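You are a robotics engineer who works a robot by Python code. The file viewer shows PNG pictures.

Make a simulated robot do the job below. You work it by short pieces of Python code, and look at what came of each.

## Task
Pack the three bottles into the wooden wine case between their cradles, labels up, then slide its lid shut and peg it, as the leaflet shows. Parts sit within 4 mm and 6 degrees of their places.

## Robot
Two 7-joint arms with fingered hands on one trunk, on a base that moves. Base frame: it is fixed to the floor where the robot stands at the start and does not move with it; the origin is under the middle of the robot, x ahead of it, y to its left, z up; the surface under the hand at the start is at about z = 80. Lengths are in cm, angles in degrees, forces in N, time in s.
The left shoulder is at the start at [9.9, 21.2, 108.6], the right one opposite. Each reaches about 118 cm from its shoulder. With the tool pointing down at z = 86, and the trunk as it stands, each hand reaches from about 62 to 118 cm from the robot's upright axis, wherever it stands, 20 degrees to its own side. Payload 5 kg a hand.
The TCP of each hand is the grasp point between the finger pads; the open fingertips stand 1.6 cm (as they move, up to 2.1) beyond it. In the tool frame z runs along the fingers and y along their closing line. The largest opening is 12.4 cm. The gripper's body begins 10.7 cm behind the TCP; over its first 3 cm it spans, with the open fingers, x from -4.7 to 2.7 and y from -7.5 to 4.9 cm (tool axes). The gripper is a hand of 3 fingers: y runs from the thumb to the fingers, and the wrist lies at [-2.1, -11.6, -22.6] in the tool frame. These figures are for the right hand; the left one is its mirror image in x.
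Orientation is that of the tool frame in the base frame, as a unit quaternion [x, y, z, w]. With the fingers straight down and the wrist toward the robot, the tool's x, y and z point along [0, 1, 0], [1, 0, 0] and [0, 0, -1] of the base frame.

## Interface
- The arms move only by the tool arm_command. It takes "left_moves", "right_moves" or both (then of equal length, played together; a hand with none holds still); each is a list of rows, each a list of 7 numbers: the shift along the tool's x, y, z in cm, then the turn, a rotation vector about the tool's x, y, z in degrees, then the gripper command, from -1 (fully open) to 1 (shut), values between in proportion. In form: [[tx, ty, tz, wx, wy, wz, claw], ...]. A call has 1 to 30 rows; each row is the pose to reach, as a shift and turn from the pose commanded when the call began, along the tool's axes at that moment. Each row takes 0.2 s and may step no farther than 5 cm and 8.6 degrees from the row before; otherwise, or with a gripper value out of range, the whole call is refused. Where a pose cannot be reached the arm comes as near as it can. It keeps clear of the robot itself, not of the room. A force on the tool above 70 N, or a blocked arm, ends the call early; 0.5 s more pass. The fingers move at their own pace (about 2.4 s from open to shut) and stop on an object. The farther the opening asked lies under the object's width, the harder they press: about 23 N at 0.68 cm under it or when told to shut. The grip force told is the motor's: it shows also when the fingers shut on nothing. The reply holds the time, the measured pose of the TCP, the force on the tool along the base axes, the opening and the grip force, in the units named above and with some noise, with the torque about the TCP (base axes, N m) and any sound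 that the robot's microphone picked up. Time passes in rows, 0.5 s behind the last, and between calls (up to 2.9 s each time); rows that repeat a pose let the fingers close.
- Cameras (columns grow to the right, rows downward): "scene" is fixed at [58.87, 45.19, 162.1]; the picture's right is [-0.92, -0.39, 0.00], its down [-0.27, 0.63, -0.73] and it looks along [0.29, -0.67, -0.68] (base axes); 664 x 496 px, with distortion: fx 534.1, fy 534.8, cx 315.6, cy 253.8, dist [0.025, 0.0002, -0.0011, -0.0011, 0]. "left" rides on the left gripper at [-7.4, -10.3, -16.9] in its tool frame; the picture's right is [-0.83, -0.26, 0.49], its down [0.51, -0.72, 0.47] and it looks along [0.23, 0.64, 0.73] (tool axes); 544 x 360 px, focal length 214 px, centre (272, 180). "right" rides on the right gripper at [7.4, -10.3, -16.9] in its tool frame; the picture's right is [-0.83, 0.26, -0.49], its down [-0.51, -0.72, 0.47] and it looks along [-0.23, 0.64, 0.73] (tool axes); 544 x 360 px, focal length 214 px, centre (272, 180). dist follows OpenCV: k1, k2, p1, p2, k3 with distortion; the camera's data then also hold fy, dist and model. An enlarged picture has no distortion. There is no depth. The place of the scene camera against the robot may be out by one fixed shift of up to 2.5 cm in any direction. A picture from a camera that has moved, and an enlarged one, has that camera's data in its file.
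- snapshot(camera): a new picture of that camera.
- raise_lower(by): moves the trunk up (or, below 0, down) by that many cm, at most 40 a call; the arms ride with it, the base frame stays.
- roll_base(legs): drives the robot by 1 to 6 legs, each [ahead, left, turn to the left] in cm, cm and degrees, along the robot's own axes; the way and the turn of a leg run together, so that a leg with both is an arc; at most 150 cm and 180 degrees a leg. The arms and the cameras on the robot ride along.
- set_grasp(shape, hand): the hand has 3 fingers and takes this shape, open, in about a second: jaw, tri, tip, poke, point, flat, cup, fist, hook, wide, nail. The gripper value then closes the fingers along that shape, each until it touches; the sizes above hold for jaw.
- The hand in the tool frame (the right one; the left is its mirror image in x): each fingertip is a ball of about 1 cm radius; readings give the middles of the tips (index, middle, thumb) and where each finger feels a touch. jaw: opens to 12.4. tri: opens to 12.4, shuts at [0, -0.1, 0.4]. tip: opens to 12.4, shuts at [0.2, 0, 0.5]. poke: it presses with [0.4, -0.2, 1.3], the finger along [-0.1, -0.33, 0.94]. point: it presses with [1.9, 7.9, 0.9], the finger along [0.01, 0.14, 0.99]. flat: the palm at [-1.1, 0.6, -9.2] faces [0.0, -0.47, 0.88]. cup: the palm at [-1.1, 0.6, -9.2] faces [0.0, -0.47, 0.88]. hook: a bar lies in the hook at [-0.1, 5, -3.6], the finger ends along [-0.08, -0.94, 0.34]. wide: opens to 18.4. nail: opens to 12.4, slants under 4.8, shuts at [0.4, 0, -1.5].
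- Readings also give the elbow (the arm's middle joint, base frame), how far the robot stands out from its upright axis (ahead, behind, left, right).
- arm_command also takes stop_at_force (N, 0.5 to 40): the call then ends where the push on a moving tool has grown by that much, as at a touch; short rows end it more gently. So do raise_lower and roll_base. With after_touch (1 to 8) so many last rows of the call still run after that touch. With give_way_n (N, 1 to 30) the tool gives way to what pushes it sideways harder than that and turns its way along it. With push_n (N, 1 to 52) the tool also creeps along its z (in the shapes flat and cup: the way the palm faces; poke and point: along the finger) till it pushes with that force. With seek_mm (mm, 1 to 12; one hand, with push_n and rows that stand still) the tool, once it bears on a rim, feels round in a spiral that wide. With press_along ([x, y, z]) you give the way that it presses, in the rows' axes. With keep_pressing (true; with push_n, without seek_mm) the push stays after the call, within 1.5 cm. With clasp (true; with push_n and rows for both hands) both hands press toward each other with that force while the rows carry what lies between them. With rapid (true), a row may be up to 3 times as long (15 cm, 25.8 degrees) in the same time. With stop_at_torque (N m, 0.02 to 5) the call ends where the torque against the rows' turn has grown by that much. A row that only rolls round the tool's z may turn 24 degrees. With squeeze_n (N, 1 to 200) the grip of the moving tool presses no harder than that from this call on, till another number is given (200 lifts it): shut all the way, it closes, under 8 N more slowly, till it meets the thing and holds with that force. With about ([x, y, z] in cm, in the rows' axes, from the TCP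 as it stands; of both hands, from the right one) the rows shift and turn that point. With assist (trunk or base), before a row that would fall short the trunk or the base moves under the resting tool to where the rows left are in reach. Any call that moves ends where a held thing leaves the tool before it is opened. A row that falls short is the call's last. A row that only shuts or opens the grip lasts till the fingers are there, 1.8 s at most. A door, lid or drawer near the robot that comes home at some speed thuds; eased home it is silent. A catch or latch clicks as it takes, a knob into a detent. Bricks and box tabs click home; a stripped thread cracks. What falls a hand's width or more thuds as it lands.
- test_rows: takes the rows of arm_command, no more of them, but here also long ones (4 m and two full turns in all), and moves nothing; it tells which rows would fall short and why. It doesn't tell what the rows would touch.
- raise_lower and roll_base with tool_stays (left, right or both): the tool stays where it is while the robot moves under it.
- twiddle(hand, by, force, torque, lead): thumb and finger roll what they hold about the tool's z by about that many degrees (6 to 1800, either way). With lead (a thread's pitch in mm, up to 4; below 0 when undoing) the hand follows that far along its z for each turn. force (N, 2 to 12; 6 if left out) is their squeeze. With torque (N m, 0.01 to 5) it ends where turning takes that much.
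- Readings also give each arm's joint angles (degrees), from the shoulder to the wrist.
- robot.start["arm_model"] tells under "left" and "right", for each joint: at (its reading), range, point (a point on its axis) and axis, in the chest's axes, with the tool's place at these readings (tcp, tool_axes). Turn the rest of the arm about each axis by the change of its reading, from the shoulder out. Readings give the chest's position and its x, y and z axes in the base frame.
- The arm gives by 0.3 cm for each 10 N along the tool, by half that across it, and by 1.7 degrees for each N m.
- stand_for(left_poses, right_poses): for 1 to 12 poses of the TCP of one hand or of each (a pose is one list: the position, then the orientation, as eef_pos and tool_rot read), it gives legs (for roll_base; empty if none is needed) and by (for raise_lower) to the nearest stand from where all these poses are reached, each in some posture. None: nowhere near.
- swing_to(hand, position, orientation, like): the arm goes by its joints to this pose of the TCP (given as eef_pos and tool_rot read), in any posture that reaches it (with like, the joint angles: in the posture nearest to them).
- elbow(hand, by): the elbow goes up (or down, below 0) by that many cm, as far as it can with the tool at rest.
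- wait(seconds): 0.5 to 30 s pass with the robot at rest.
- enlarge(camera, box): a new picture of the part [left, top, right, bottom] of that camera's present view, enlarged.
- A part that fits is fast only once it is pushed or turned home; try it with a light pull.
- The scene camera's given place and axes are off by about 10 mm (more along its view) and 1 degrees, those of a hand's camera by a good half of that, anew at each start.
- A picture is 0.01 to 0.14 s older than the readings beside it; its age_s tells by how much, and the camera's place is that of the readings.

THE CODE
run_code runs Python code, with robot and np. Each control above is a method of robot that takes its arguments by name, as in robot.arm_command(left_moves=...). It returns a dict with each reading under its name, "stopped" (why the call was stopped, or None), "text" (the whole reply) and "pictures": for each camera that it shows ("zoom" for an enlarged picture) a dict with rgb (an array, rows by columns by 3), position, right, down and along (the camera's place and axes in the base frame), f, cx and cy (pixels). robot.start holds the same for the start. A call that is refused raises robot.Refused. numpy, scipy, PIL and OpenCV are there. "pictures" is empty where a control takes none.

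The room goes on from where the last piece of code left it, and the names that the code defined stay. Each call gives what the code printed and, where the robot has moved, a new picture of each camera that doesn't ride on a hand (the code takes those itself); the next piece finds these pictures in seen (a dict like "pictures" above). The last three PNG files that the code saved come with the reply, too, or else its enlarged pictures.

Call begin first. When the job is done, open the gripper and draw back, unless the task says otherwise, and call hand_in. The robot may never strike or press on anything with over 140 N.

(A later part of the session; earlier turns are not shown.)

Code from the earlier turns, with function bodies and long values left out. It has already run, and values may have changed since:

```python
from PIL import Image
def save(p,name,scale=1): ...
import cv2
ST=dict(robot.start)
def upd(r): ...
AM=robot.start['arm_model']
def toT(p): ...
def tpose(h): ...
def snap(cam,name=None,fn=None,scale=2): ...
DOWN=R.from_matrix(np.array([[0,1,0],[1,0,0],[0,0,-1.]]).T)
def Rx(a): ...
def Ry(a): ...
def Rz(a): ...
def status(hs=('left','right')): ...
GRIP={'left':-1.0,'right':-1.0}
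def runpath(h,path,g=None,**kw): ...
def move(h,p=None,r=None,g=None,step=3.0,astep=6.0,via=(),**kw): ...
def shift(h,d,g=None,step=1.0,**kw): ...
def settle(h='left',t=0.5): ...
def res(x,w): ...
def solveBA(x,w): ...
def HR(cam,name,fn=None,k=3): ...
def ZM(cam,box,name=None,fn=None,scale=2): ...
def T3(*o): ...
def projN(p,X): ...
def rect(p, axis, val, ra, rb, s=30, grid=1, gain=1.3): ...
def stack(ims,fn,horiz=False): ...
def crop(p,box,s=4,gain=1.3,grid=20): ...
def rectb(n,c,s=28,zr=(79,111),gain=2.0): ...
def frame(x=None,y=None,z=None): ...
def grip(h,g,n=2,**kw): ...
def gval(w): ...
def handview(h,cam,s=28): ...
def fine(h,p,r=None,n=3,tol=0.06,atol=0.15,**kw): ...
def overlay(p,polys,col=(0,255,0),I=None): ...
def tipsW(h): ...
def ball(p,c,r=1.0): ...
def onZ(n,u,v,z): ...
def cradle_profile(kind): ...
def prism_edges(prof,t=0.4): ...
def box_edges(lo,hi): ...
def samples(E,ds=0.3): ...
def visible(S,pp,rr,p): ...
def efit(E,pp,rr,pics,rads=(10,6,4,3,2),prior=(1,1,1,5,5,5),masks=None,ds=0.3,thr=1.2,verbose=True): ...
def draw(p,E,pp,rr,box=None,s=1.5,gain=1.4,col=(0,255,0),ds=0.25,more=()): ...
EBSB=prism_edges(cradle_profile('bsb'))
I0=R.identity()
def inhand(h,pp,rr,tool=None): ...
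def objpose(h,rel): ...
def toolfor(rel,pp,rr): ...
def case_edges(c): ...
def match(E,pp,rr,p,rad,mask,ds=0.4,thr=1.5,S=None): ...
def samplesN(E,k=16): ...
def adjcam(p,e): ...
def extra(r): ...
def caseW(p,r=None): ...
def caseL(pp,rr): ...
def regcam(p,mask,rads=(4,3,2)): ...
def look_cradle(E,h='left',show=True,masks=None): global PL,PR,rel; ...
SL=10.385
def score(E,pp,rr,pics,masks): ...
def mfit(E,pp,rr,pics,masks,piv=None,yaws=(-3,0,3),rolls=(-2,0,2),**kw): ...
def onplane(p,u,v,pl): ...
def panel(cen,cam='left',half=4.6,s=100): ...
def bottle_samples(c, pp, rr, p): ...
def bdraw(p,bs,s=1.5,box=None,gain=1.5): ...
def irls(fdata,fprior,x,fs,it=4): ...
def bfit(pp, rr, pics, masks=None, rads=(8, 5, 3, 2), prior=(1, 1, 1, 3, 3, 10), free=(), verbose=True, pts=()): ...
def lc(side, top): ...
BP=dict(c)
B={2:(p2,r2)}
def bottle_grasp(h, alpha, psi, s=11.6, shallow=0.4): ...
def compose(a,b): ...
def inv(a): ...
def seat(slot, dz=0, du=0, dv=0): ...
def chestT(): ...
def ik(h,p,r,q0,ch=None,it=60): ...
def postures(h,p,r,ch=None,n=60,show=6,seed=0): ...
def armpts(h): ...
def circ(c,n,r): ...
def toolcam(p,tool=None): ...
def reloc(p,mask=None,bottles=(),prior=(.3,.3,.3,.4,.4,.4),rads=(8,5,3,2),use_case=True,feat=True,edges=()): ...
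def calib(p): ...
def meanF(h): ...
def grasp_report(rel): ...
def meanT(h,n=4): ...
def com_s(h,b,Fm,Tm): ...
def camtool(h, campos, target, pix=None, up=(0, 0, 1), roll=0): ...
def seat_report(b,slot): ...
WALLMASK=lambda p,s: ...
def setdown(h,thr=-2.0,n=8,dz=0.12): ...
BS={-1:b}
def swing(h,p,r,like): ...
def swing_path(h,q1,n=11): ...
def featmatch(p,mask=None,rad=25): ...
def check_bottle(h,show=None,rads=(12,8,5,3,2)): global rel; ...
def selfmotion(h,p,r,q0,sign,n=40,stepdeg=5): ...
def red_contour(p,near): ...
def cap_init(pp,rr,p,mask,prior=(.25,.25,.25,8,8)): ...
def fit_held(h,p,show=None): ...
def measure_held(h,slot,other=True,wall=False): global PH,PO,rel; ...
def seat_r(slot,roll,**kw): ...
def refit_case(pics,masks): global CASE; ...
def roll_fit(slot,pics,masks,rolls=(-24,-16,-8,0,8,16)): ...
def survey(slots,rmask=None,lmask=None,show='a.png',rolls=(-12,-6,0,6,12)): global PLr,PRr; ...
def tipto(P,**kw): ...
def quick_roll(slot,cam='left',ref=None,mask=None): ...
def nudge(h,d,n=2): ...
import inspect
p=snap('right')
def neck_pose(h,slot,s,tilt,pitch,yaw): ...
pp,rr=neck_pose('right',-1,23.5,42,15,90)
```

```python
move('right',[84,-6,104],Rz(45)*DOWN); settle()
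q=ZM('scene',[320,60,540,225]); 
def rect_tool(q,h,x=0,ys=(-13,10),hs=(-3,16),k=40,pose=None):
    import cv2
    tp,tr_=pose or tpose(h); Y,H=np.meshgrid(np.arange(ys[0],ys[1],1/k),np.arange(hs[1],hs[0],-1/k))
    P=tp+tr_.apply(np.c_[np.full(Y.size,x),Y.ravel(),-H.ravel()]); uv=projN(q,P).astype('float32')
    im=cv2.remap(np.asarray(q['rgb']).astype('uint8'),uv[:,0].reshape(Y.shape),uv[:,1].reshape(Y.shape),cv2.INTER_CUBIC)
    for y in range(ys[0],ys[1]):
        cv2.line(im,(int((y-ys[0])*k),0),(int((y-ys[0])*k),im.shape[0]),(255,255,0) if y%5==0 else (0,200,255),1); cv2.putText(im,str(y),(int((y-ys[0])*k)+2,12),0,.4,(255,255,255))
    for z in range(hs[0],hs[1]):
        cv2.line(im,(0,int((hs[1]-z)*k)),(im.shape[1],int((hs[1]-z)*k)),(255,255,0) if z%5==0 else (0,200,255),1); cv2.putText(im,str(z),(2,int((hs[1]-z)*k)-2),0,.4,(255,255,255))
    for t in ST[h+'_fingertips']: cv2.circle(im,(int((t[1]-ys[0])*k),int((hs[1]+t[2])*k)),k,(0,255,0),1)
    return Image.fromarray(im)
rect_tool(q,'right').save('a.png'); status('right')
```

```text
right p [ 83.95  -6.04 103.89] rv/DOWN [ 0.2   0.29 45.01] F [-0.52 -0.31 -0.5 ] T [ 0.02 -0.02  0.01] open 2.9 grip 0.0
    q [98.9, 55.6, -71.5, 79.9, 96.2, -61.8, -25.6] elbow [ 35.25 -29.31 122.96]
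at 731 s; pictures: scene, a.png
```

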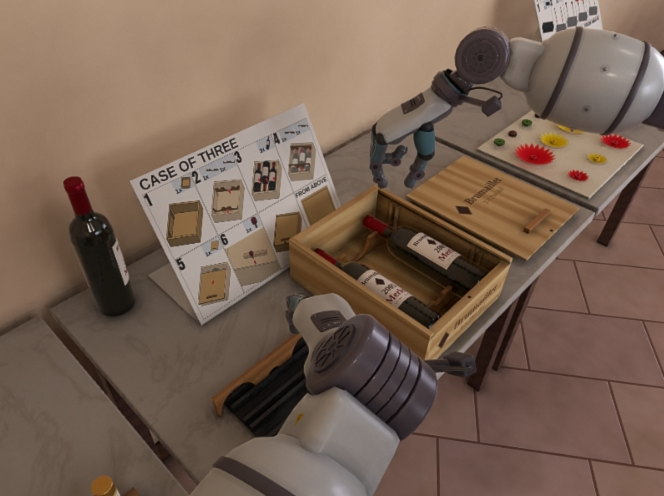

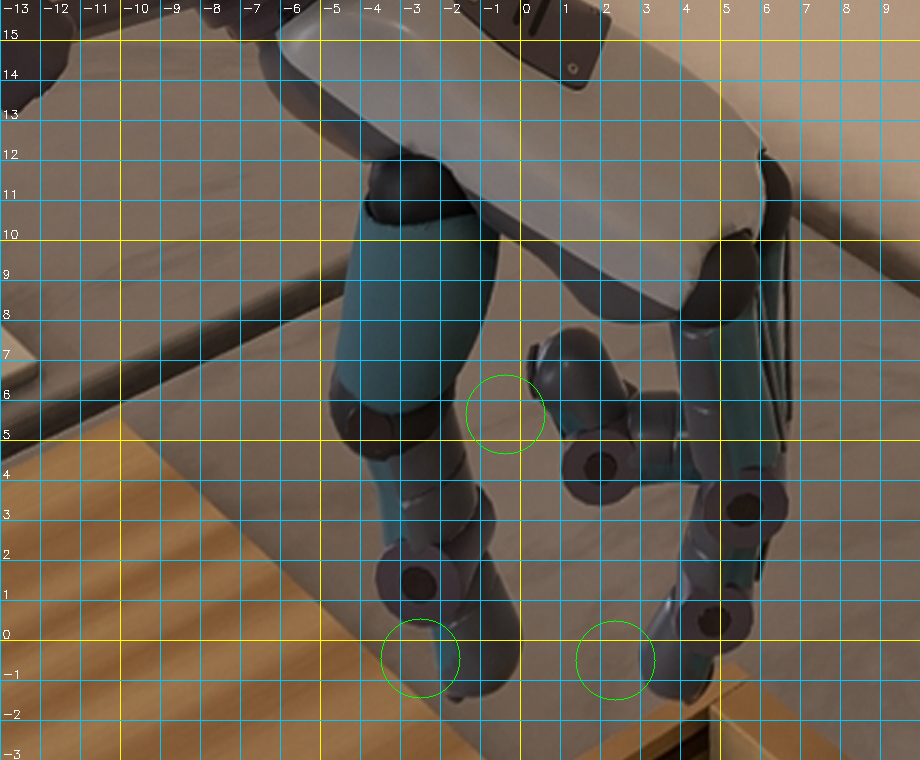

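```python
seat_report(BS[-1],-1)
def neck_pose(h,slot,s,tilt,pitch,yaw,b=None):
    sp,sr=b or seat(slot); c=sp+sr.apply([0,0,s])
    r=Rx(-tilt)*Ry(-pitch)*Rz(yaw)*DOWN
    return c-r.apply([0.04,-0.04,0.48]),r
pp,rr=neck_pose('right',-1,23.45,35,18,90); z=rr.apply([0,0,1])
grip('right',gval(3.9),2)
move('right',pp-z*16,rr); status('right')
move('right',pp-z*5,rr,step=2,stop_at_force=5); fine('right',pp-z*5,rr); settle(); status('right')
a=HR('right','Rx'); b=ZM('scene',[320,130,480,250])
save(a,'a.png'); save(b,'b.png')
```

```text
slot -1 du -0.17 | body dv 0.31 dz 0.27 | neck dv 0.16 dz 0.04 | roll (label toward +V) -10.2
right opening 3.74 grip 0.0 tips [[0.11, 2.89, 0.53], [-1.32, -0.37, -5.64], [0.03, -3.02, 0.45]] 
right p [83.46 -2.47 97.52] rv/DOWN [-41.78  13.82  91.47] F [-0.65  0.28  0.2 ] T [ 0.   -0.03 -0.03] open 3.74 grip 0.0
    q [104.0, 46.2, -84.6, 84.6, 77.3, -75.3, -61.3] elbow [ 41.68 -23.64 123.89]
right p [86.68 -8.68 89.19] rv/DOWN [-41.31  13.82  91.58] F [ 0.13 -0.59 -0.5 ] T [0.02 0.03 0.  ] open 3.74 grip 0.1
    q [99.2, 45.2, -85.4, 73.4, 78.0, -68.2, -71.3] elbow [ 41.37 -23.05 120.41]
at 752 s; pictures: scene, a.png, b.png
```

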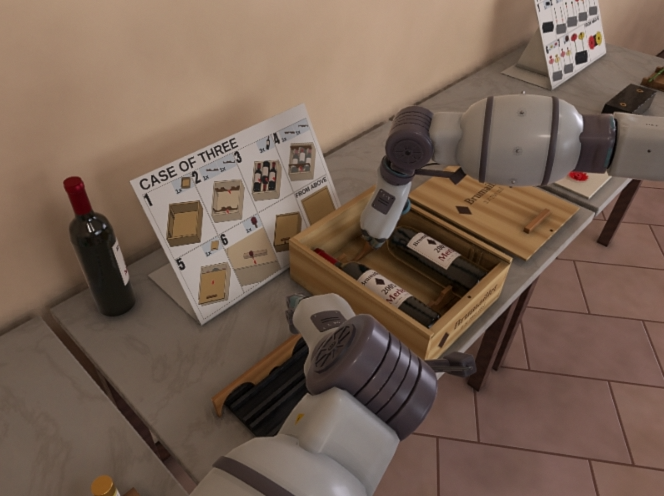

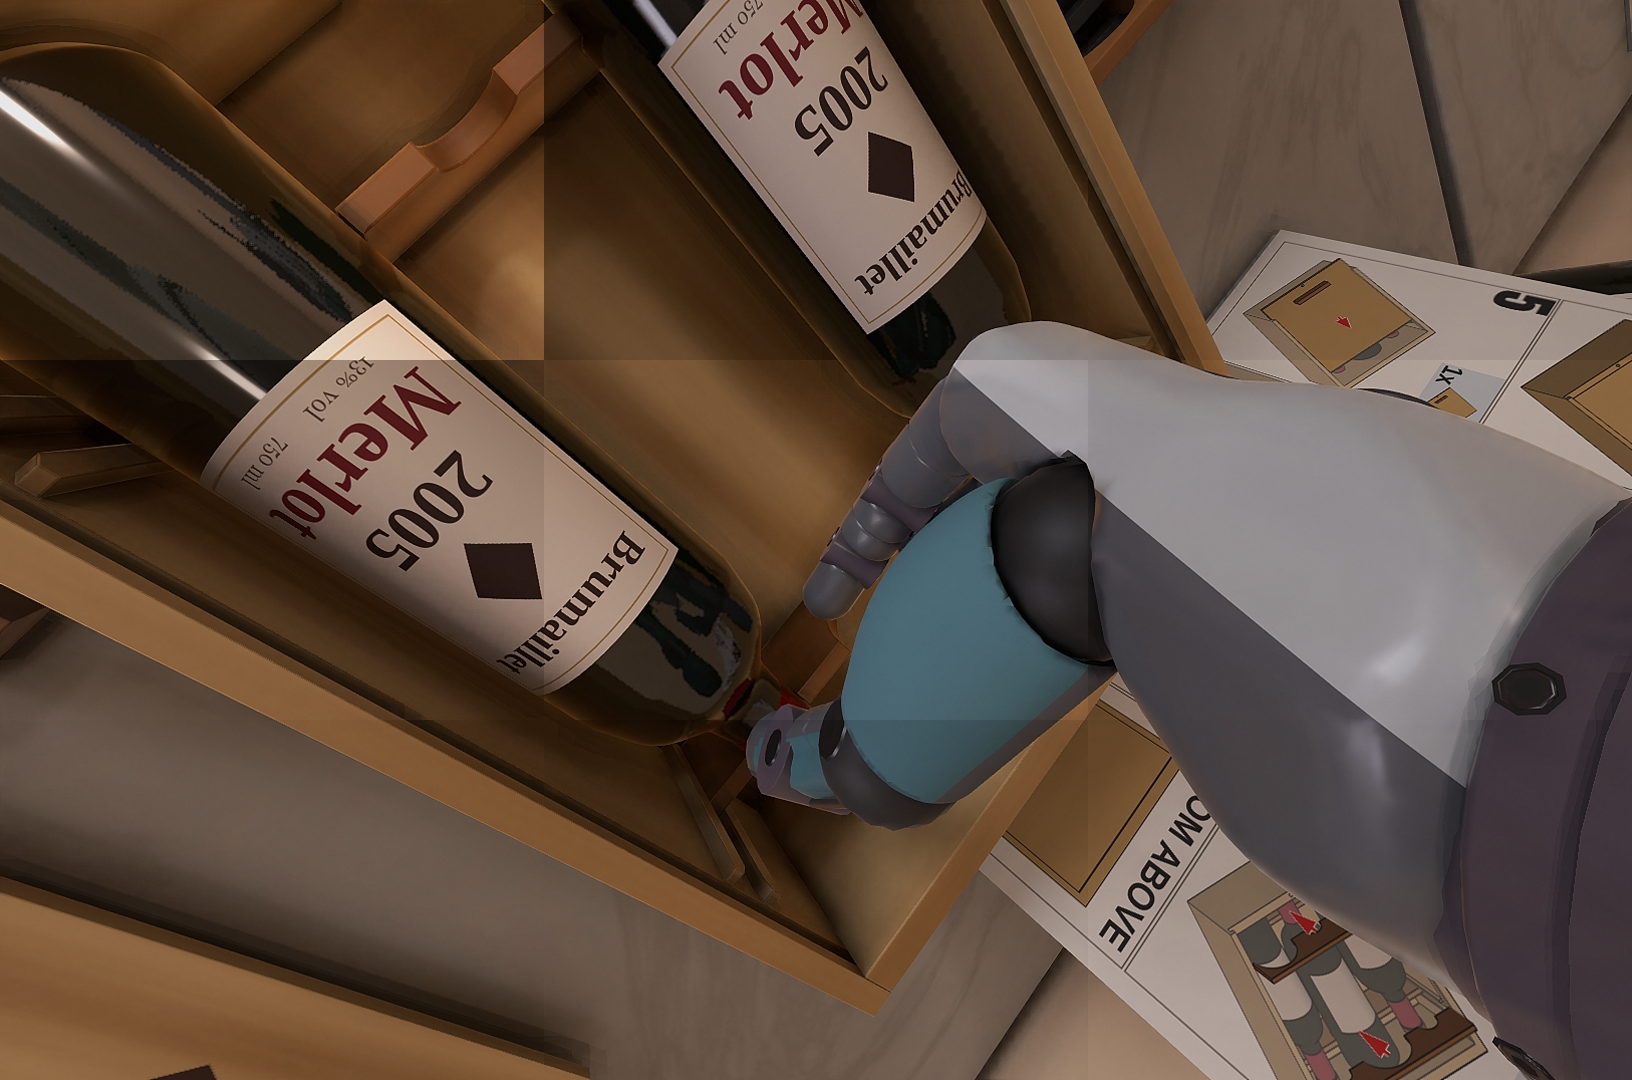

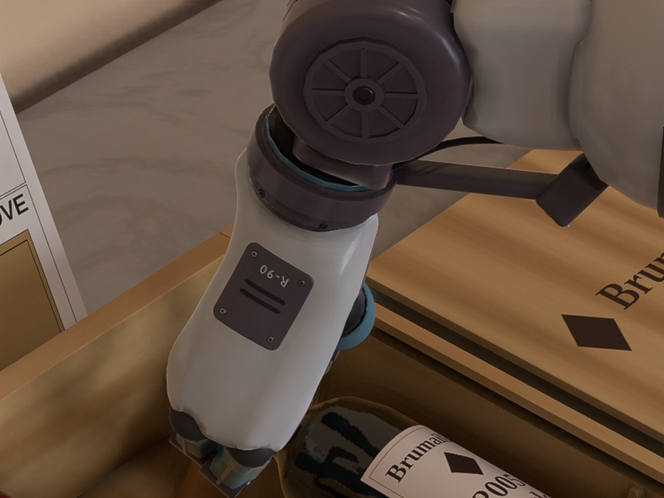

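```python
RMASKT=[(740,720),(800,580),(940,350),(1030,310),(1632,480),(1632,1080),(1460,1080),(1200,850),(1100,700),(930,850),(740,800)]
def top_survey(slots,mask=RMASKT,cam='right',show='a.png',rolls=(-12,-6,0,6,12),p=None):
    global PT
    PT=reloc(p or HR(cam,cam[0].upper()+'x'),[mask],rads=(8,6,4,3,2),feat=False,edges=[(EBSB,caseW([-SL,0,5.03],I0))])
    out={s:roll_fit(s,[PT],[[mask]],rolls=rolls) for s in slots}
    if show: bdraw(PT,list(out.values()),1.0).save(show)
    return out
o=top_survey([-1,1],p=a)
```

```text
right reloc n 0 [421, 82] med 0.19 true tool - reading [-0.03 -0.08  0.03] [-0.12 -0.08  0.14]
  slot -1 du -0.18 | body dv -0.06 dz 0.21 | neck dv -0.09 dz -0.39 | roll (label toward +V) -11.0
  slot 1 du -0.08 | body dv -0.39 dz 0.38 | neck dv -0.31 dz 0.29 | roll (label toward +V) -2.4
at 752 s; pictures: a.png
```

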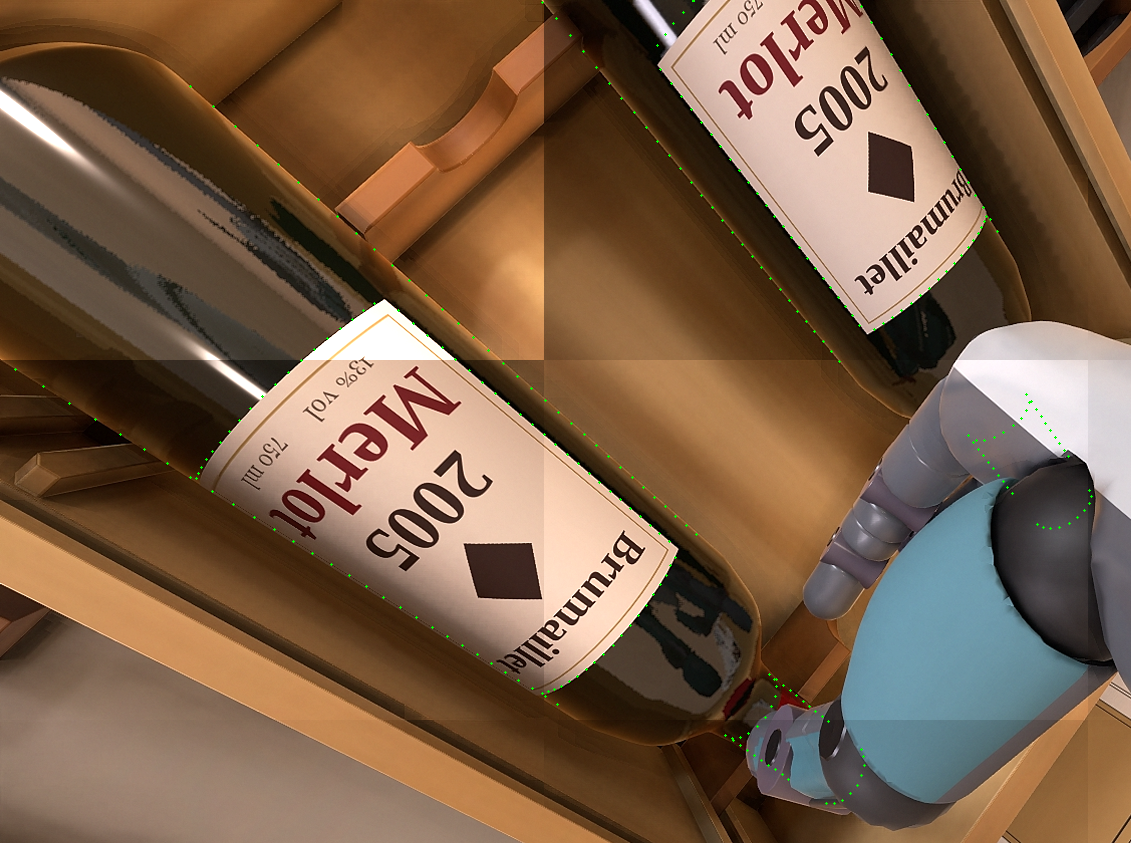

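```python
F0=meanF('right'); print(F0)
move('right',pp,rr,step=0.8,stop_at_force=3); print(meanF('right')-F0,ST['right_touch']); status('right')
if not ST['stopped']:
    fine('right',pp,rr); print(meanF('right')-F0,ST['right_touch'])
    grip('right',1,6,squeeze_n=5); print(meanF('right')-F0,ST['right_touch']); status('right')
ZM('right',[200,150,400,300],fn='a.png')
```

```text
[-0.02  0.23  0.29]
[-0.03 -0.24 -0.46] None
right p [ 88.36 -11.33  85.24] rv/DOWN [-41.28  13.16  91.5 ] F [-0.11  0.28 -0.2 ] T [ 0.01 -0.02  0.  ] open 3.74 grip 0.0
    q [96.3, 43.6, -84.5, 66.5, 78.7, -64.9, -76.6] elbow [ 41.87 -22.42 118.28]
[-0.02  0.1  -0.46] None
right opening 2.61 grip 3.9 tips [[0.2, 2.19, 0.5], [-1.31, -0.44, -6.41], [0.0, -2.46, 0.35]] 
[ 0.87 -1.03  0.18] [[0.28, 1.42, 0.52], None, [0.09, -1.62, 0.36]]
right p [ 88.28 -11.43  85.33] rv/DOWN [-41.28  13.64  91.59] F [-0.01 -1.62 -0.3 ] T [0.03 0.   0.  ] open 2.65 grip 4.1
    q [96.5, 43.3, -84.5, 66.2, 78.6, -65.4, -76.7] elbow [ 42.26 -21.78 118.04]
at 766 s; pictures: scene, a.png
```

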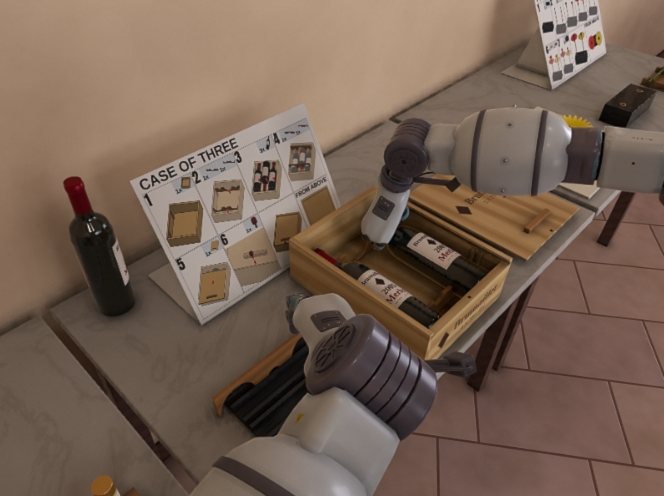

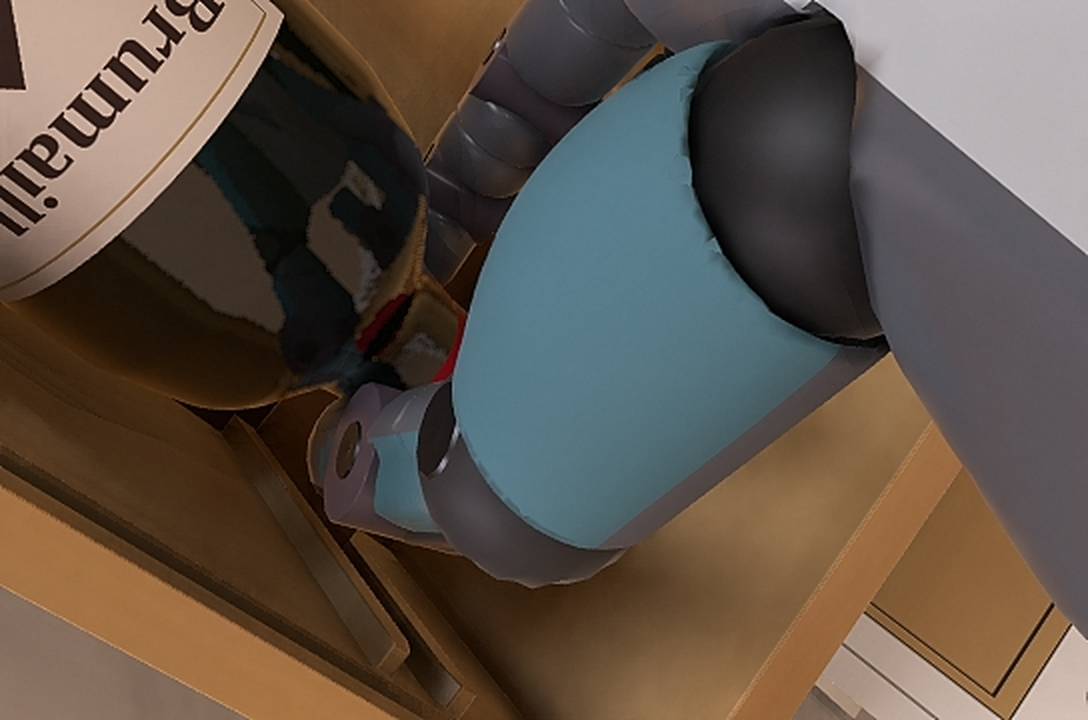

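```python
grip('right',1,5,squeeze_n=200); print(meanF('right')-F0,ST['right_touch'])
def roll_about(h,c,deg,n=None,**kw):
    p0,r0=tpose(h); n=n or int(np.ceil(abs(deg)/1.5))
    path=[(c+Rx(-deg*t).apply(p0-c),Rx(-deg*t)*r0) for t in np.arange(1,n+1)/n]
    return runpath(h,path+[path[-1]],**kw)
tp=tipsW('right'); c=(tp[0]+tp[2])/2; print('centre',c)
roll_about('right',c,6,stop_at_force=8); print(meanF('right')-F0,ST['right_touch']); status('right')
o=top_survey([-1],show=None)
roll_about('right',c,5,stop_at_force=8); print(meanF('right')-F0,ST['right_touch']); status('right')
o=top_survey([-1])
```

```text
right opening 2.34 grip 23.2 tips [[0.22, 2.03, 0.47], [-1.24, -0.31, -7.15], [0.0, -2.31, 0.44]] 
[ 1.26 -1.96  0.74] [[0.31, 1.35, 0.45], None, [0.11, -1.6, 0.28]]
centre [ 88.43 -11.75  85.03]
[ 1.9  -1.21  1.05] [[0.29, 1.35, 0.55], None, [0.05, -1.53, 0.27]]
right p [ 88.3  -11.4   85.23] rv/DOWN [-46.09  18.56  91.13] F [ 1.07 -1.08  1.8 ] T [ 0.15 -0.04 -0.04] open 2.33 grip 23.0
    q [97.4, 42.0, -87.0, 67.2, 73.0, -67.1, -72.7] elbow [ 43.13 -21.08 118.74]
right reloc n 0 [395, 26] med 0.23 true tool - reading [-0.02  0.07  0.08] [-0.03  0.18 -0.02]
  slot -1 du -0.06 | body dv 0.05 dz 0.22 | neck dv -0.01 dz 0.30 | roll (label toward +V) -8.4
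[ 1.26 -1.28  1.13] [[0.28, 1.36, 0.51], None, [0.16, -1.46, 0.28]]
right p [ 88.25 -11.39  85.28] rv/DOWN [-49.72  22.55  91.22] F [ 0.89 -0.62  1.9 ] T [ 0.09 -0.02  0.  ] open 2.36 grip 23.0
    q [98.7, 40.8, -90.3, 67.7, 69.6, -68.3, -70.2] elbow [ 43.6  -20.12 119.26]
right reloc n 0 [398, 26] med 0.27 true tool - reading [-0.03  0.08  0.04] [-0.21  0.06 -0.04]
  slot -1 du 0.15 | body dv 0.07 dz 0.24 | neck dv 0.04 dz 0.29 | roll (label toward +V) 3.5
at 787 s; pictures: scene, a.png
```

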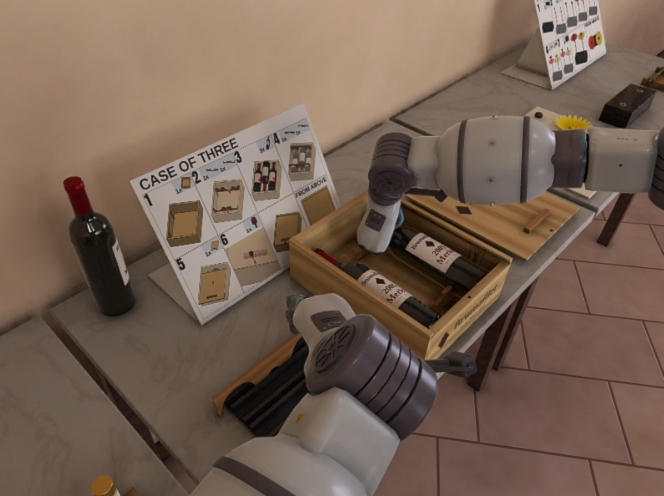

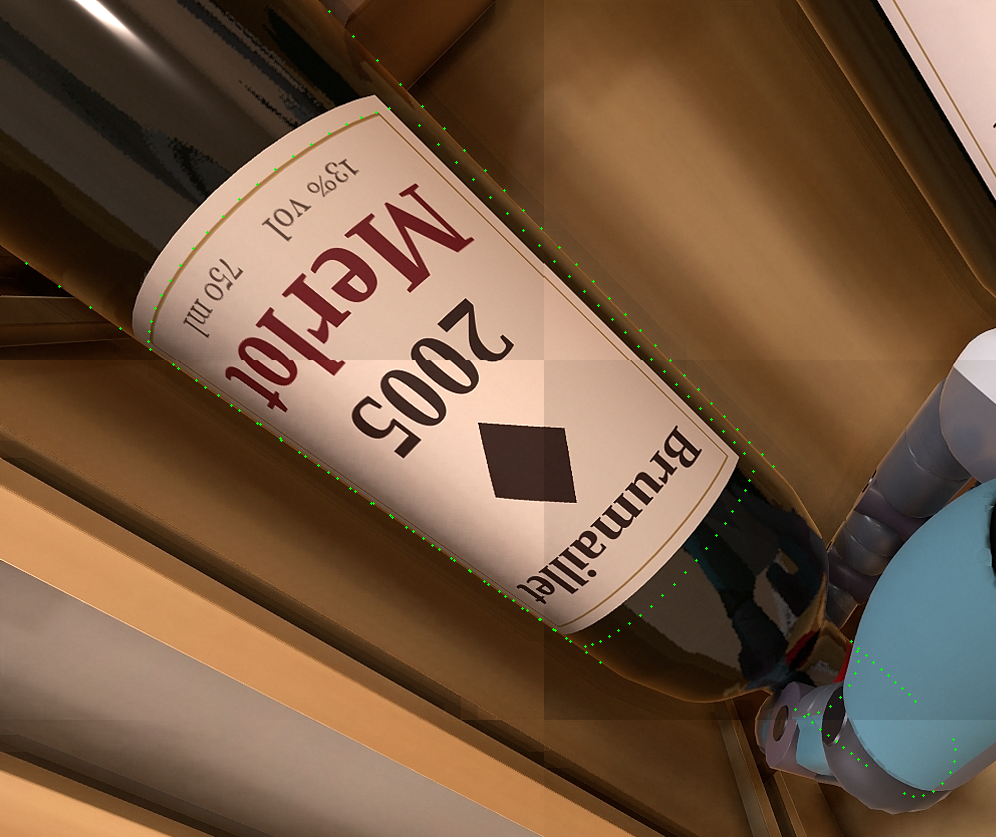

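```python
print(BP)
def unroll(p,b,k=40,ss=(5,18),th=(-80,80)):
    r=3.68; S,A=np.meshgrid(np.arange(ss[1],ss[0],-1/k)-.5/k,np.arange(np.radians(th[0])*r,np.radians(th[1])*r,1/k)+.5/k,indexing='ij'); T=A/r
    X=b[0]+b[1].apply(np.c_[r*np.cos(T).ravel(),r*np.sin(T).ravel(),S.ravel()]); uv=(projN(p,X)-.5).astype('float32')
    return cv2.remap(np.asarray(p['rgb']).astype('uint8'),uv[:,0].reshape(S.shape),uv[:,1].reshape(S.shape),cv2.INTER_CUBIC),S,np.degrees(T)
PA=reloc(a,[RMASKT],rads=(8,6,4,3,2),feat=False,edges=[(EBSB,caseW([-SL,0,5.03],I0))])
bA=roll_fit(-1,[PA],[[RMASKT]],rolls=(-12,-10))
ims=[]
for p_,b_ in [(PA,bA),(PA,seat(-1)),(PT,seat(-1))]:
    im,S,T=unroll(p_,b_); g=im.astype(float).mean(-1); roi=(S>11.8)&(S<15.0)&(np.abs(T)<35)
    m=((g<0.55*np.percentile(g[roi],70))&roi).astype('uint8'); n,lab,st,_=cv2.connectedComponentsWithStats(m); j=1+st[1:,4].argmax(); mm=lab==j
    print('diamond s %.2f th %.1f'%(S[mm].mean(),T[mm].mean()),'s range',S[mm].min(),S[mm].max(),'th range',T[mm].min(),T[mm].max())
    im=im.copy(); im[:,im.shape[1]//2]=(0,255,0); ims.append(Image.fromarray(im))
stack(ims,'a.png',True)
```

```text
{'r': np.float64(3.6360757911653088), 'rn': np.float64(1.424440026760013), 'l0': np.float64(6.70487888474801), 'l1': np.float64(16.541849065026852), 'ha': np.float64(60.028972290119256), 'L': np.float64(29.729966581155903), 'cap': np.float64(23.893771898512895), 'rl': np.float64(3.6982705198520507), 'rt': np.float64(1.4004744231246822)}
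right reloc n 0 [421, 82] med 0.19 true tool - reading [-0.03 -0.08  0.03] [-0.12 -0.08  0.14]
  slot -1 du -0.18 | body dv -0.06 dz 0.21 | neck dv -0.09 dz -0.40 | roll (label toward +V) -10.9
diamond s 12.92 th -1.4 s range 11.812500000000352 14.087500000000222 th range -17.138122341284472 14.390125896213721
diamond s 12.84 th 10.7 s range 11.812500000000352 14.012500000000227 th range -5.071755731871582 26.45649250562661
diamond s 12.74 th -1.1 s range 11.812500000000352 13.887500000000234 th range -16.748884708722766 14.390125896213721
at 787 s; pictures: a.png
```

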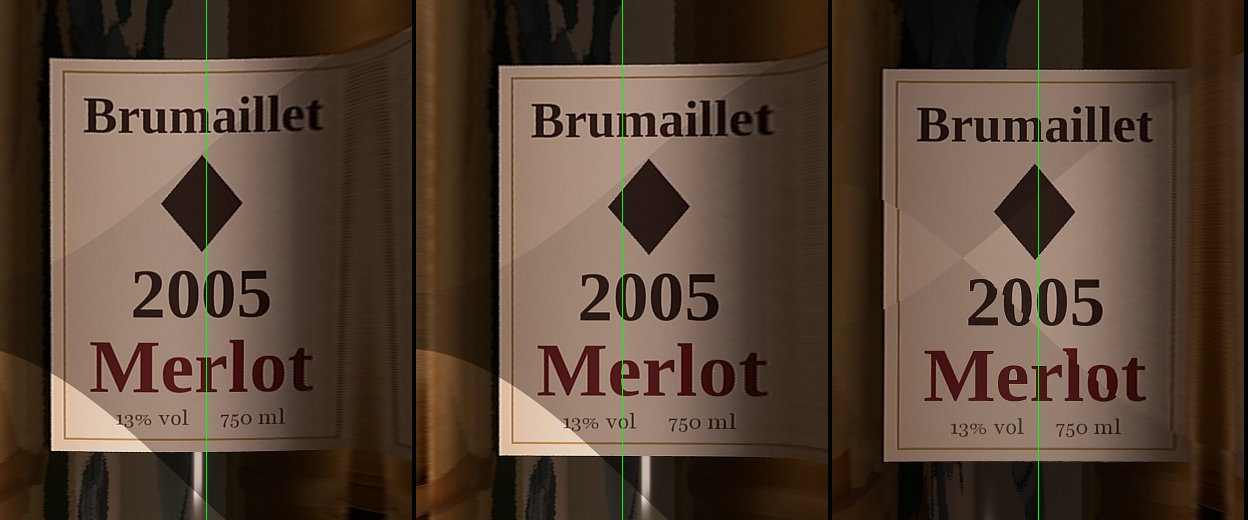

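```python
def diamond(p,slot,show=None,b=None):
    im,S,T=unroll(p,b or seat(slot)); g=im.astype(float).mean(-1); roi=(S>11.3)&(S<14.4)&(np.abs(T)<40)
    m=((g<0.55*np.percentile(g[roi],70))&roi).astype('uint8'); m=cv2.morphologyEx(m,cv2.MORPH_OPEN,np.ones((9,9),'uint8')); n,lab,st,_=cv2.connectedComponentsWithStats(m); j=1+st[1:,4].argmax(); mm=lab==j
    sg=1 if slot else -1
    print('  slot',slot,'diamond: du %.2f roll %.1f'%(sg*(S[mm].mean()-13.0),-sg*T[mm].mean()),'area %.2f'%(mm.sum()/1600))
    im=im.copy(); im[:,im.shape[1]//2]=(0,255,0); im[int((18-16.54)*40)]=(0,255,0); im[int((18-6.70)*40)]=(0,255,0); return Image.fromarray(im)
def look_top(slots,cam='right',mask=None):
    global PT
    settle(); PT=reloc(HR(cam,cam[0].upper()+'x'),[mask or RMASKT],rads=(8,6,4,3,2),feat=False,edges=[(EBSB,caseW([-SL,0,5.03],I0))])
    return [diamond(PT,s) for s in slots]
i1=look_top([-1])
print(nudge('right',[0.25,0,0],3)-F0); status('right')
i2=look_top([-1])
stack(i1+i2,'a.png',True)
```

```text
right reloc n 0 [395, 26] med 0.28 true tool - reading [-0.02  0.08  0.03] [-0.05  0.03  0.02]
  slot -1 diamond: du -0.29 roll 2.4 area 2.39
[-2.62 -1.04  2.52]
right p [ 88.31 -11.39  85.34] rv/DOWN [-49.81  22.93  91.15] F [-3.1  -0.04  3.4 ] T [-0.02  0.05 -0.03] open 2.32 grip 23.0
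    q [98.7, 40.5, -90.4, 67.3, 69.5, -68.4, -70.4] elbow [ 43.5  -20.06 119.11]
right reloc n 0 [392, 21] med 0.28 true tool - reading [ 0.04  0.08 -0.01] [-0.13 -0.02  0.05]
  slot -1 diamond: du -0.17 roll 2.7 area 2.39
at 804 s; pictures: scene, a.png
```

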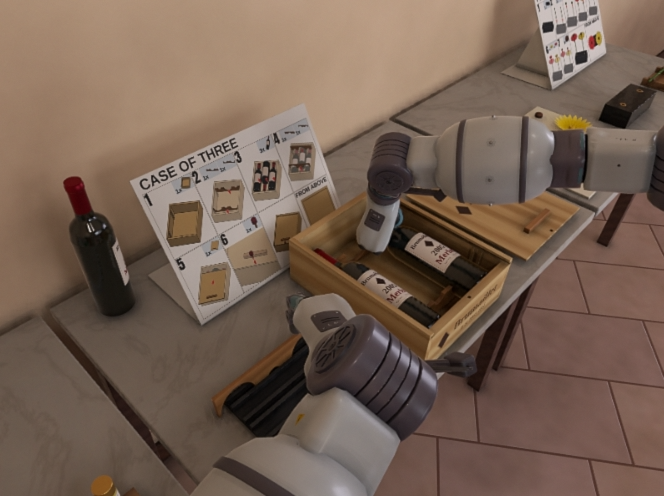

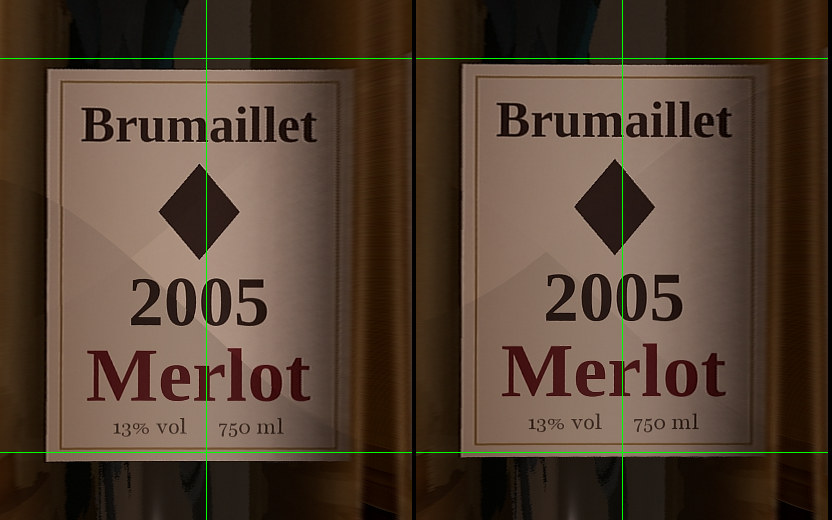

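```python
print(nudge('right',[0.18,0,-0.02],3)-F0)
tp=tipsW('right'); c=(tp[0]+tp[2])/2
roll_about('right',c,-2.5); print(meanF('right')-F0)
i1=look_top([-1])
grip('right',1,3,squeeze_n=5); grip('right',gval(3.9),4); print(meanF('right')-F0)
i2=look_top([-1])
p0,r0=tpose('right'); move('right',p0-r0.apply([0,0,7]),r0,step=1.5,stop_at_force=4)
i3=look_top([-1]); robot.wait(seconds=10); i4=look_top([-1])
stack(i1+i2+i3+i4,'a.png',True)
```

```text
[-3.18 -1.06  2.4 ]
[-2.27 -1.64  1.94]
right reloc n 0 [392, 20] med 0.27 true tool - reading [ 0.07 -0.02  0.06] [-0.05  0.11 -0.05]
  slot -1 diamond: du 0.11 roll -0.4 area 2.38
right opening 2.62 grip 5.2 tips [[0.21, 2.16, 0.55], [-1.16, -0.22, -7.15], [0.08, -2.39, 0.28]] 
right opening 4.01 grip 0.0 tips [[0.07, 2.89, 0.48], [-1.17, -0.33, -5.68], [-0.04, -3.16, 0.35]] 
[-0.03 -0.69 -0.33]
right reloc n 0 [387, 18] med 0.28 true tool - reading [-0.04  0.    0.08] [-0.02  0.13 -0.09]
  slot -1 diamond: du 0.11 roll 0.5 area 2.39
right reloc n 0 [407, 80] med 0.24 true tool - reading [0.04 0.15 0.09] [-0.04  0.08 -0.05]
  slot -1 diamond: du 0.10 roll 0.6 area 2.37
right reloc n 0 [408, 78] med 0.25 true tool - reading [0.04 0.16 0.09] [-0.06  0.08 -0.05]
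  slot -1 diamond: du 0.09 roll 0.6 area 2.37
at 857 s; pictures: scene, a.png
```

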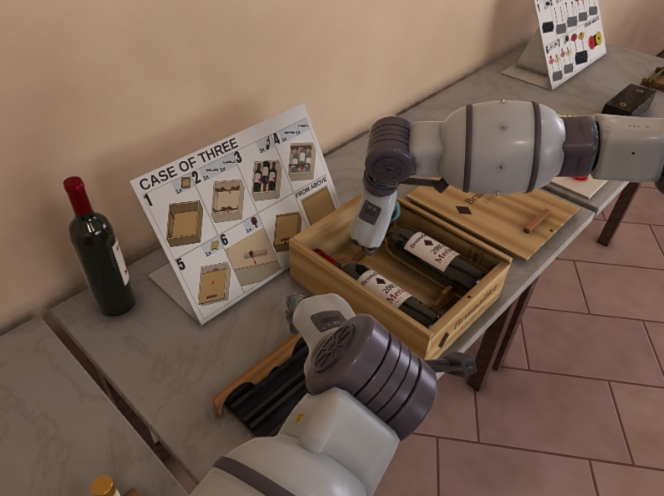

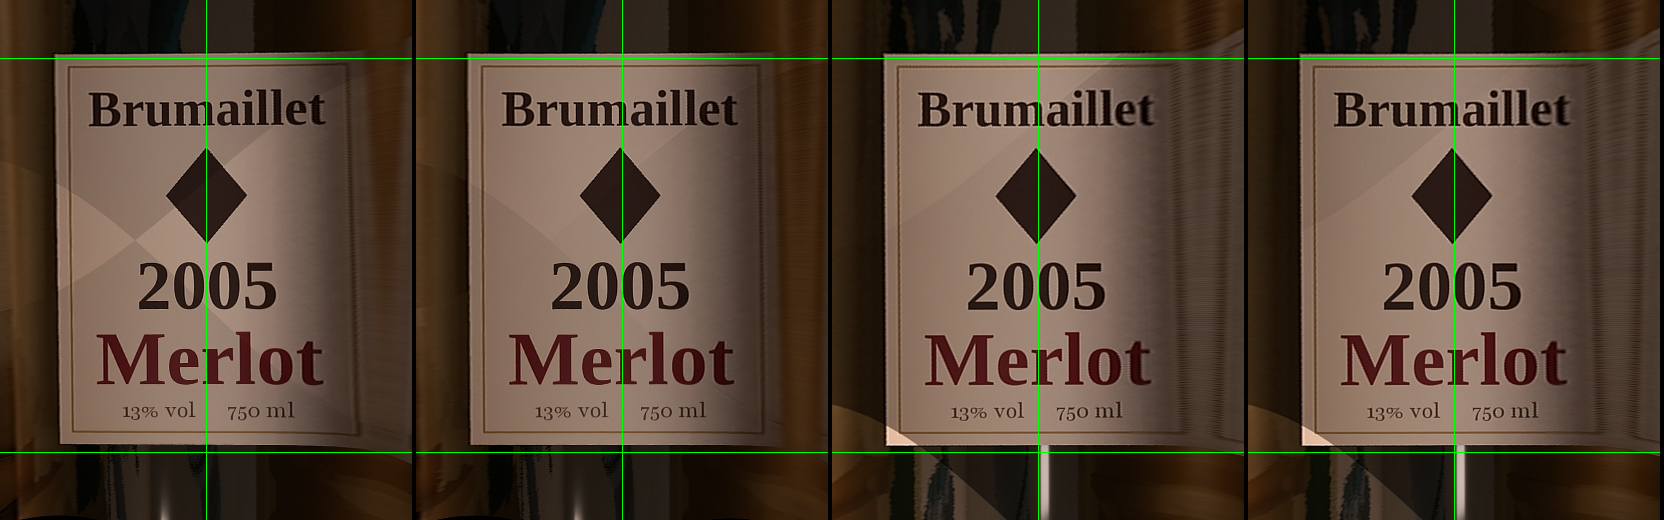

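```python
BS[-1]=seat_r(-1,0.6,du=0.1)
p0,r0=tpose('right'); move('right',p0-r0.apply([0,0,8])+[0,0,3],r0,step=2)
move('right',[66,-10,108],Rz(60)*DOWN)
status()
print(ST['robot x, y, heading'],ST['stands out'],ST['trunk travel left (down, up)'],toT(ST['chest position']))
print(AM['left']['range']); print(B[1][0],B[1][1].apply([1,0,0]))
c,C=chestT()
for dU in (12,18):
    print('base +',dU)
    for yaw in (30,10):
        print(' yaw',yaw); postures('left',[116,39.2,106.5],Rz(yaw)*DOWN,ch=(c+[dU,0,0],C),show=2,n=30)
    print(' place'); postures('left',[93,39,106.5],Rz(-90)*DOWN,ch=(c+[dU,0,0],C),show=2,n=30)
```

```text
left p [ 64.83  32.94 103.07] rv/DOWN [ -2.37  -9.86 -25.1 ] F [-0.02  0.32 -0.2 ] T [-0.01 -0.01 -0.02] open 11.75 grip 0.1
    q [87.4, 46.2, -68.4, 128.2, 40.6, -73.0, 53.8] elbow [ 38.9   82.94 114.49]
right p [ 65.99  -9.8  107.91] rv/DOWN [-0.06  0.33 59.9 ] F [-0.24 -0.2  -0.3 ] T [ 0.01  0.03 -0.02] open 4.01 grip 0.0
    q [98.3, 75.6, -70.0, 102.8, 109.0, -66.0, -36.8] elbow [ 21.56 -37.   125.79]
[11.48, 27.25, -21.5] [73.8, 26.0, 62.1, 74.8] [-47.6, 8.8] [  4.37  29.48 129.26]
[[-66.0, 170.0], [-23.0, 147.0], [-147.0, 147.0], [2.0, 144.0], [-164.0, 164.0], [-115.0, 115.0], [-172.0, 172.0]]
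[116.04  39.23  79.87] [-0.12 -0.99  0.  ]
base + 12
 yaw 30
  margin 34 [ 112.   11.  -86.   44. -127.   76. -113.] elbow [ 66.  56. 128.]
  margin 32 [ 110.   11.  -80.   44. -132.   77. -115.] elbow [ 66.  56. 126.]
 yaw 10
  margin 37 [105.  14. -70.  49.  47. -71.  44.] elbow [ 65.  59. 123.]
  margin 37 [103.  14. -64.  49.  42. -73.  42.] elbow [ 65.  59. 122.]
 place
  margin 44 [109.  36. -83.  76. 115. -71. -54.] elbow [ 59.  76. 126.]
  margin 39 [ 124.   35. -108.   76.  -45.   60.  117.] elbow [ 59.  75. 135.]
base + 18
 yaw 30
  margin 33 [ 112.   19.  -87.   63. -128.   82. -104.] elbow [ 71.  63. 128.]
  margin 30 [ 108.   19.  -80.   63. -133.   85. -107.] elbow [ 70.  63. 125.]
 yaw 10
  margin 38 [103.  22. -70.  67.  46. -77.  52.] elbow [ 69.  66. 122.]
  margin 33 [ 105.   23.  -75.   67. -131.   75. -126.] elbow [ 69.  66. 123.]
 place
  margin 42 [102.  41. -73.  89. 107. -73. -46.] elbow [ 62.  79. 122.]
  margin 38 [102.  41. -73.  89. -72.  73. 134.] elbow [ 62.  79. 122.]
at 864 s; pictures: scene
```

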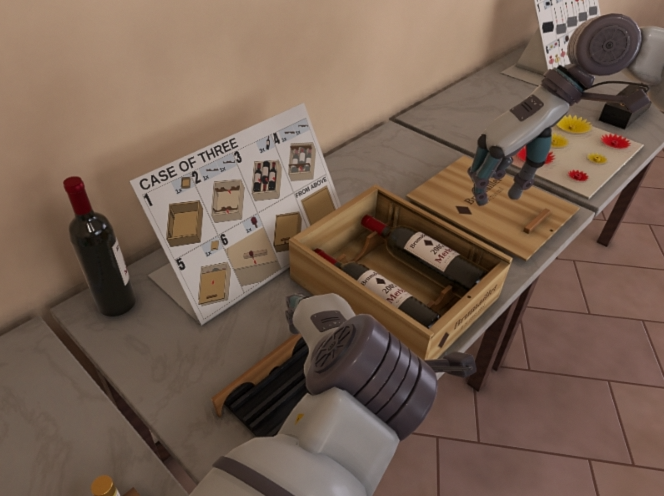

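```python
upd(robot.set_grasp(shape='tri',hand='left')); GRIP['left']=-1
grip('left',gval(2.9),3); grip('left',gval(5.5),3)
move('left',[72,36,117],Rz(0)*DOWN)
r=upd(robot.roll_base(legs=[[16,0,0]])); extra(r); print(ST['robot x, y, heading'],toT(ST['chest position']))
status()
move('left',[112,39.2,116],Rz(20)*DOWN); settle(); status('left')
pL=HR('left','Lb1'); 
b=bfit(*B[1],[pL],prior=(.5,.5,.05,.1,.1,5),rads=(12,8,5,3,2)); bdraw(pL,[b],1.0).save('a.png')
```

```text
left opening 2.9 grip 0.1 tips [[-1.21, 2.38, 0.49], [1.26, 2.42, 0.53], [-0.01, -2.61, 0.37]] 
left opening 5.34 grip 0.0 tips [[-1.17, 3.66, 0.52], [1.21, 3.6, 0.53], [0.02, -3.81, 0.36]] 
[25.93, 21.13, -21.5] [ 20.41  29.41 129.36]
left p [ 88.    35.86 117.07] rv/DOWN [-0.13 -0.19  0.09] F [-0.24 -0.2   0.7 ] T [ 0.02 -0.05  0.  ] open 5.35 grip 0.3
    q [102.1, 36.5, -62.9, 113.3, 54.0, -99.0, 64.7] elbow [ 62.18  76.5  122.53]
right p [ 82.01  -9.95 108.01] rv/DOWN [-0.06  0.33 59.9 ] F [-0.45  0.04  0.3 ] T [-0.01 -0.02 -0.02] open 4.01 grip 0.1
    q [98.2, 75.5, -70.1, 102.7, 108.9, -66.0, -36.8] elbow [ 37.08 -37.29 125.97]
left p [111.83  39.13 116.04] rv/DOWN [-0.03  0.16 19.98] F [0.21 0.3  0.  ] T [ 0.01 -0.02  0.01] open 5.35 grip 0.1
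    q [107.5, 21.0, -66.9, 68.9, 44.3, -90.1, 59.5] elbow [ 67.89  64.46 125.96]
bottle base [115.98  39.18  79.92] axis*57 [-0.   0.2 57.3] label*57 [ -7.5 -56.8   0.2] az 262.5 [166] med 0.35
at 879 s; pictures: scene, a.png
```

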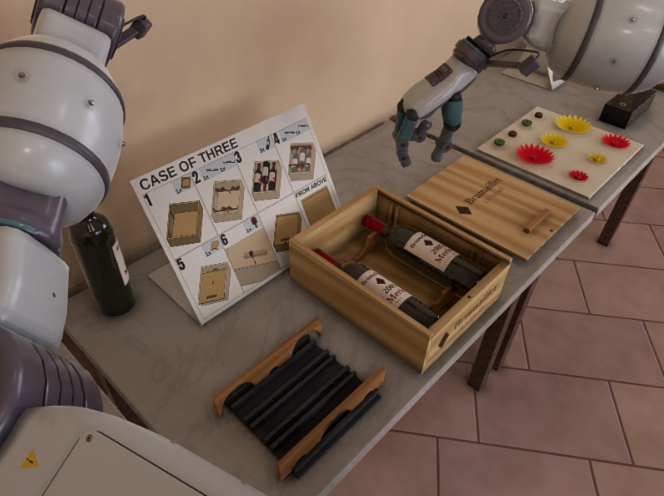

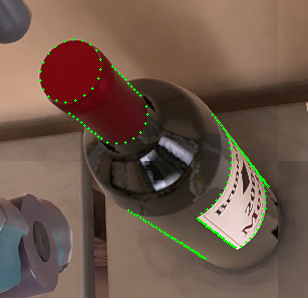

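```python
B[1]=(np.array([116.0,39.2,79.9]),b[1])
rg=Rz(20)*DOWN; pg=np.array([116.0,39.2,107.45])-rg.apply([0,0.05,0])
move('left',pg+[0,0,6.5],rg,step=1.5,stop_at_force=4); fine('left',pg+[0,0,6.5],rg); F0=meanF('left')
move('left',pg,rg,step=1.0,stop_at_force=3); print(meanF('left')-F0,ST['left_touch'])
if not ST['stopped']:
    fine('left',pg,rg)
    grip('left',1,6,squeeze_n=4); print(meanF('left')-F0,ST['left_touch'])
    grip('left',1,5,squeeze_n=200); print(meanF('left')-F0,ST['left_touch'])
    rel=inhand('left',*B[1])
    shift('left',[0,0,2],step=0.6); print(meanF('left')-F0,ST['left_touch']); status('left')
HR('left','Lb1',fn='a.png')
```

```text
[ 0.15  0.03 -0.16] None
left opening 2.08 grip 3.7 tips [[-1.18, 2.05, 0.49], [1.25, 2.02, 0.52], [0.0, -2.17, 0.35]] 
[1.2  0.53 0.12] [[-0.82, 1.35, 0.47], [0.83, 1.35, 0.54], [-0.13, -1.32, 0.46]]
left opening 1.77 grip 17.9 tips [[-1.21, 1.91, 0.53], [1.16, 1.98, 0.5], [-0.02, -2.06, 0.37]] 
[0.64 0.37 0.15] [[-0.82, 1.43, 0.47], [0.81, 1.39, 0.55], [0.06, -1.29, 0.4]]
[ -0.07  -0.23 -12.07] [[-0.9, 1.43, 0.44], [0.79, 1.24, 0.45], [-0.06, -1.23, 0.44]]
left p [115.95  39.31 109.6 ] rv/DOWN [ 0.19  0.29 20.47] F [  0.52  -0.22 -11.8 ] T [ 0.01 -0.04  0.01] open 1.68 grip 23.2
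    q [105.4, 17.9, -68.6, 60.4, 42.3, -83.3, 58.1] elbow [ 68.88  61.82 123.31]
at 897 s; pictures: scene, a.png
```

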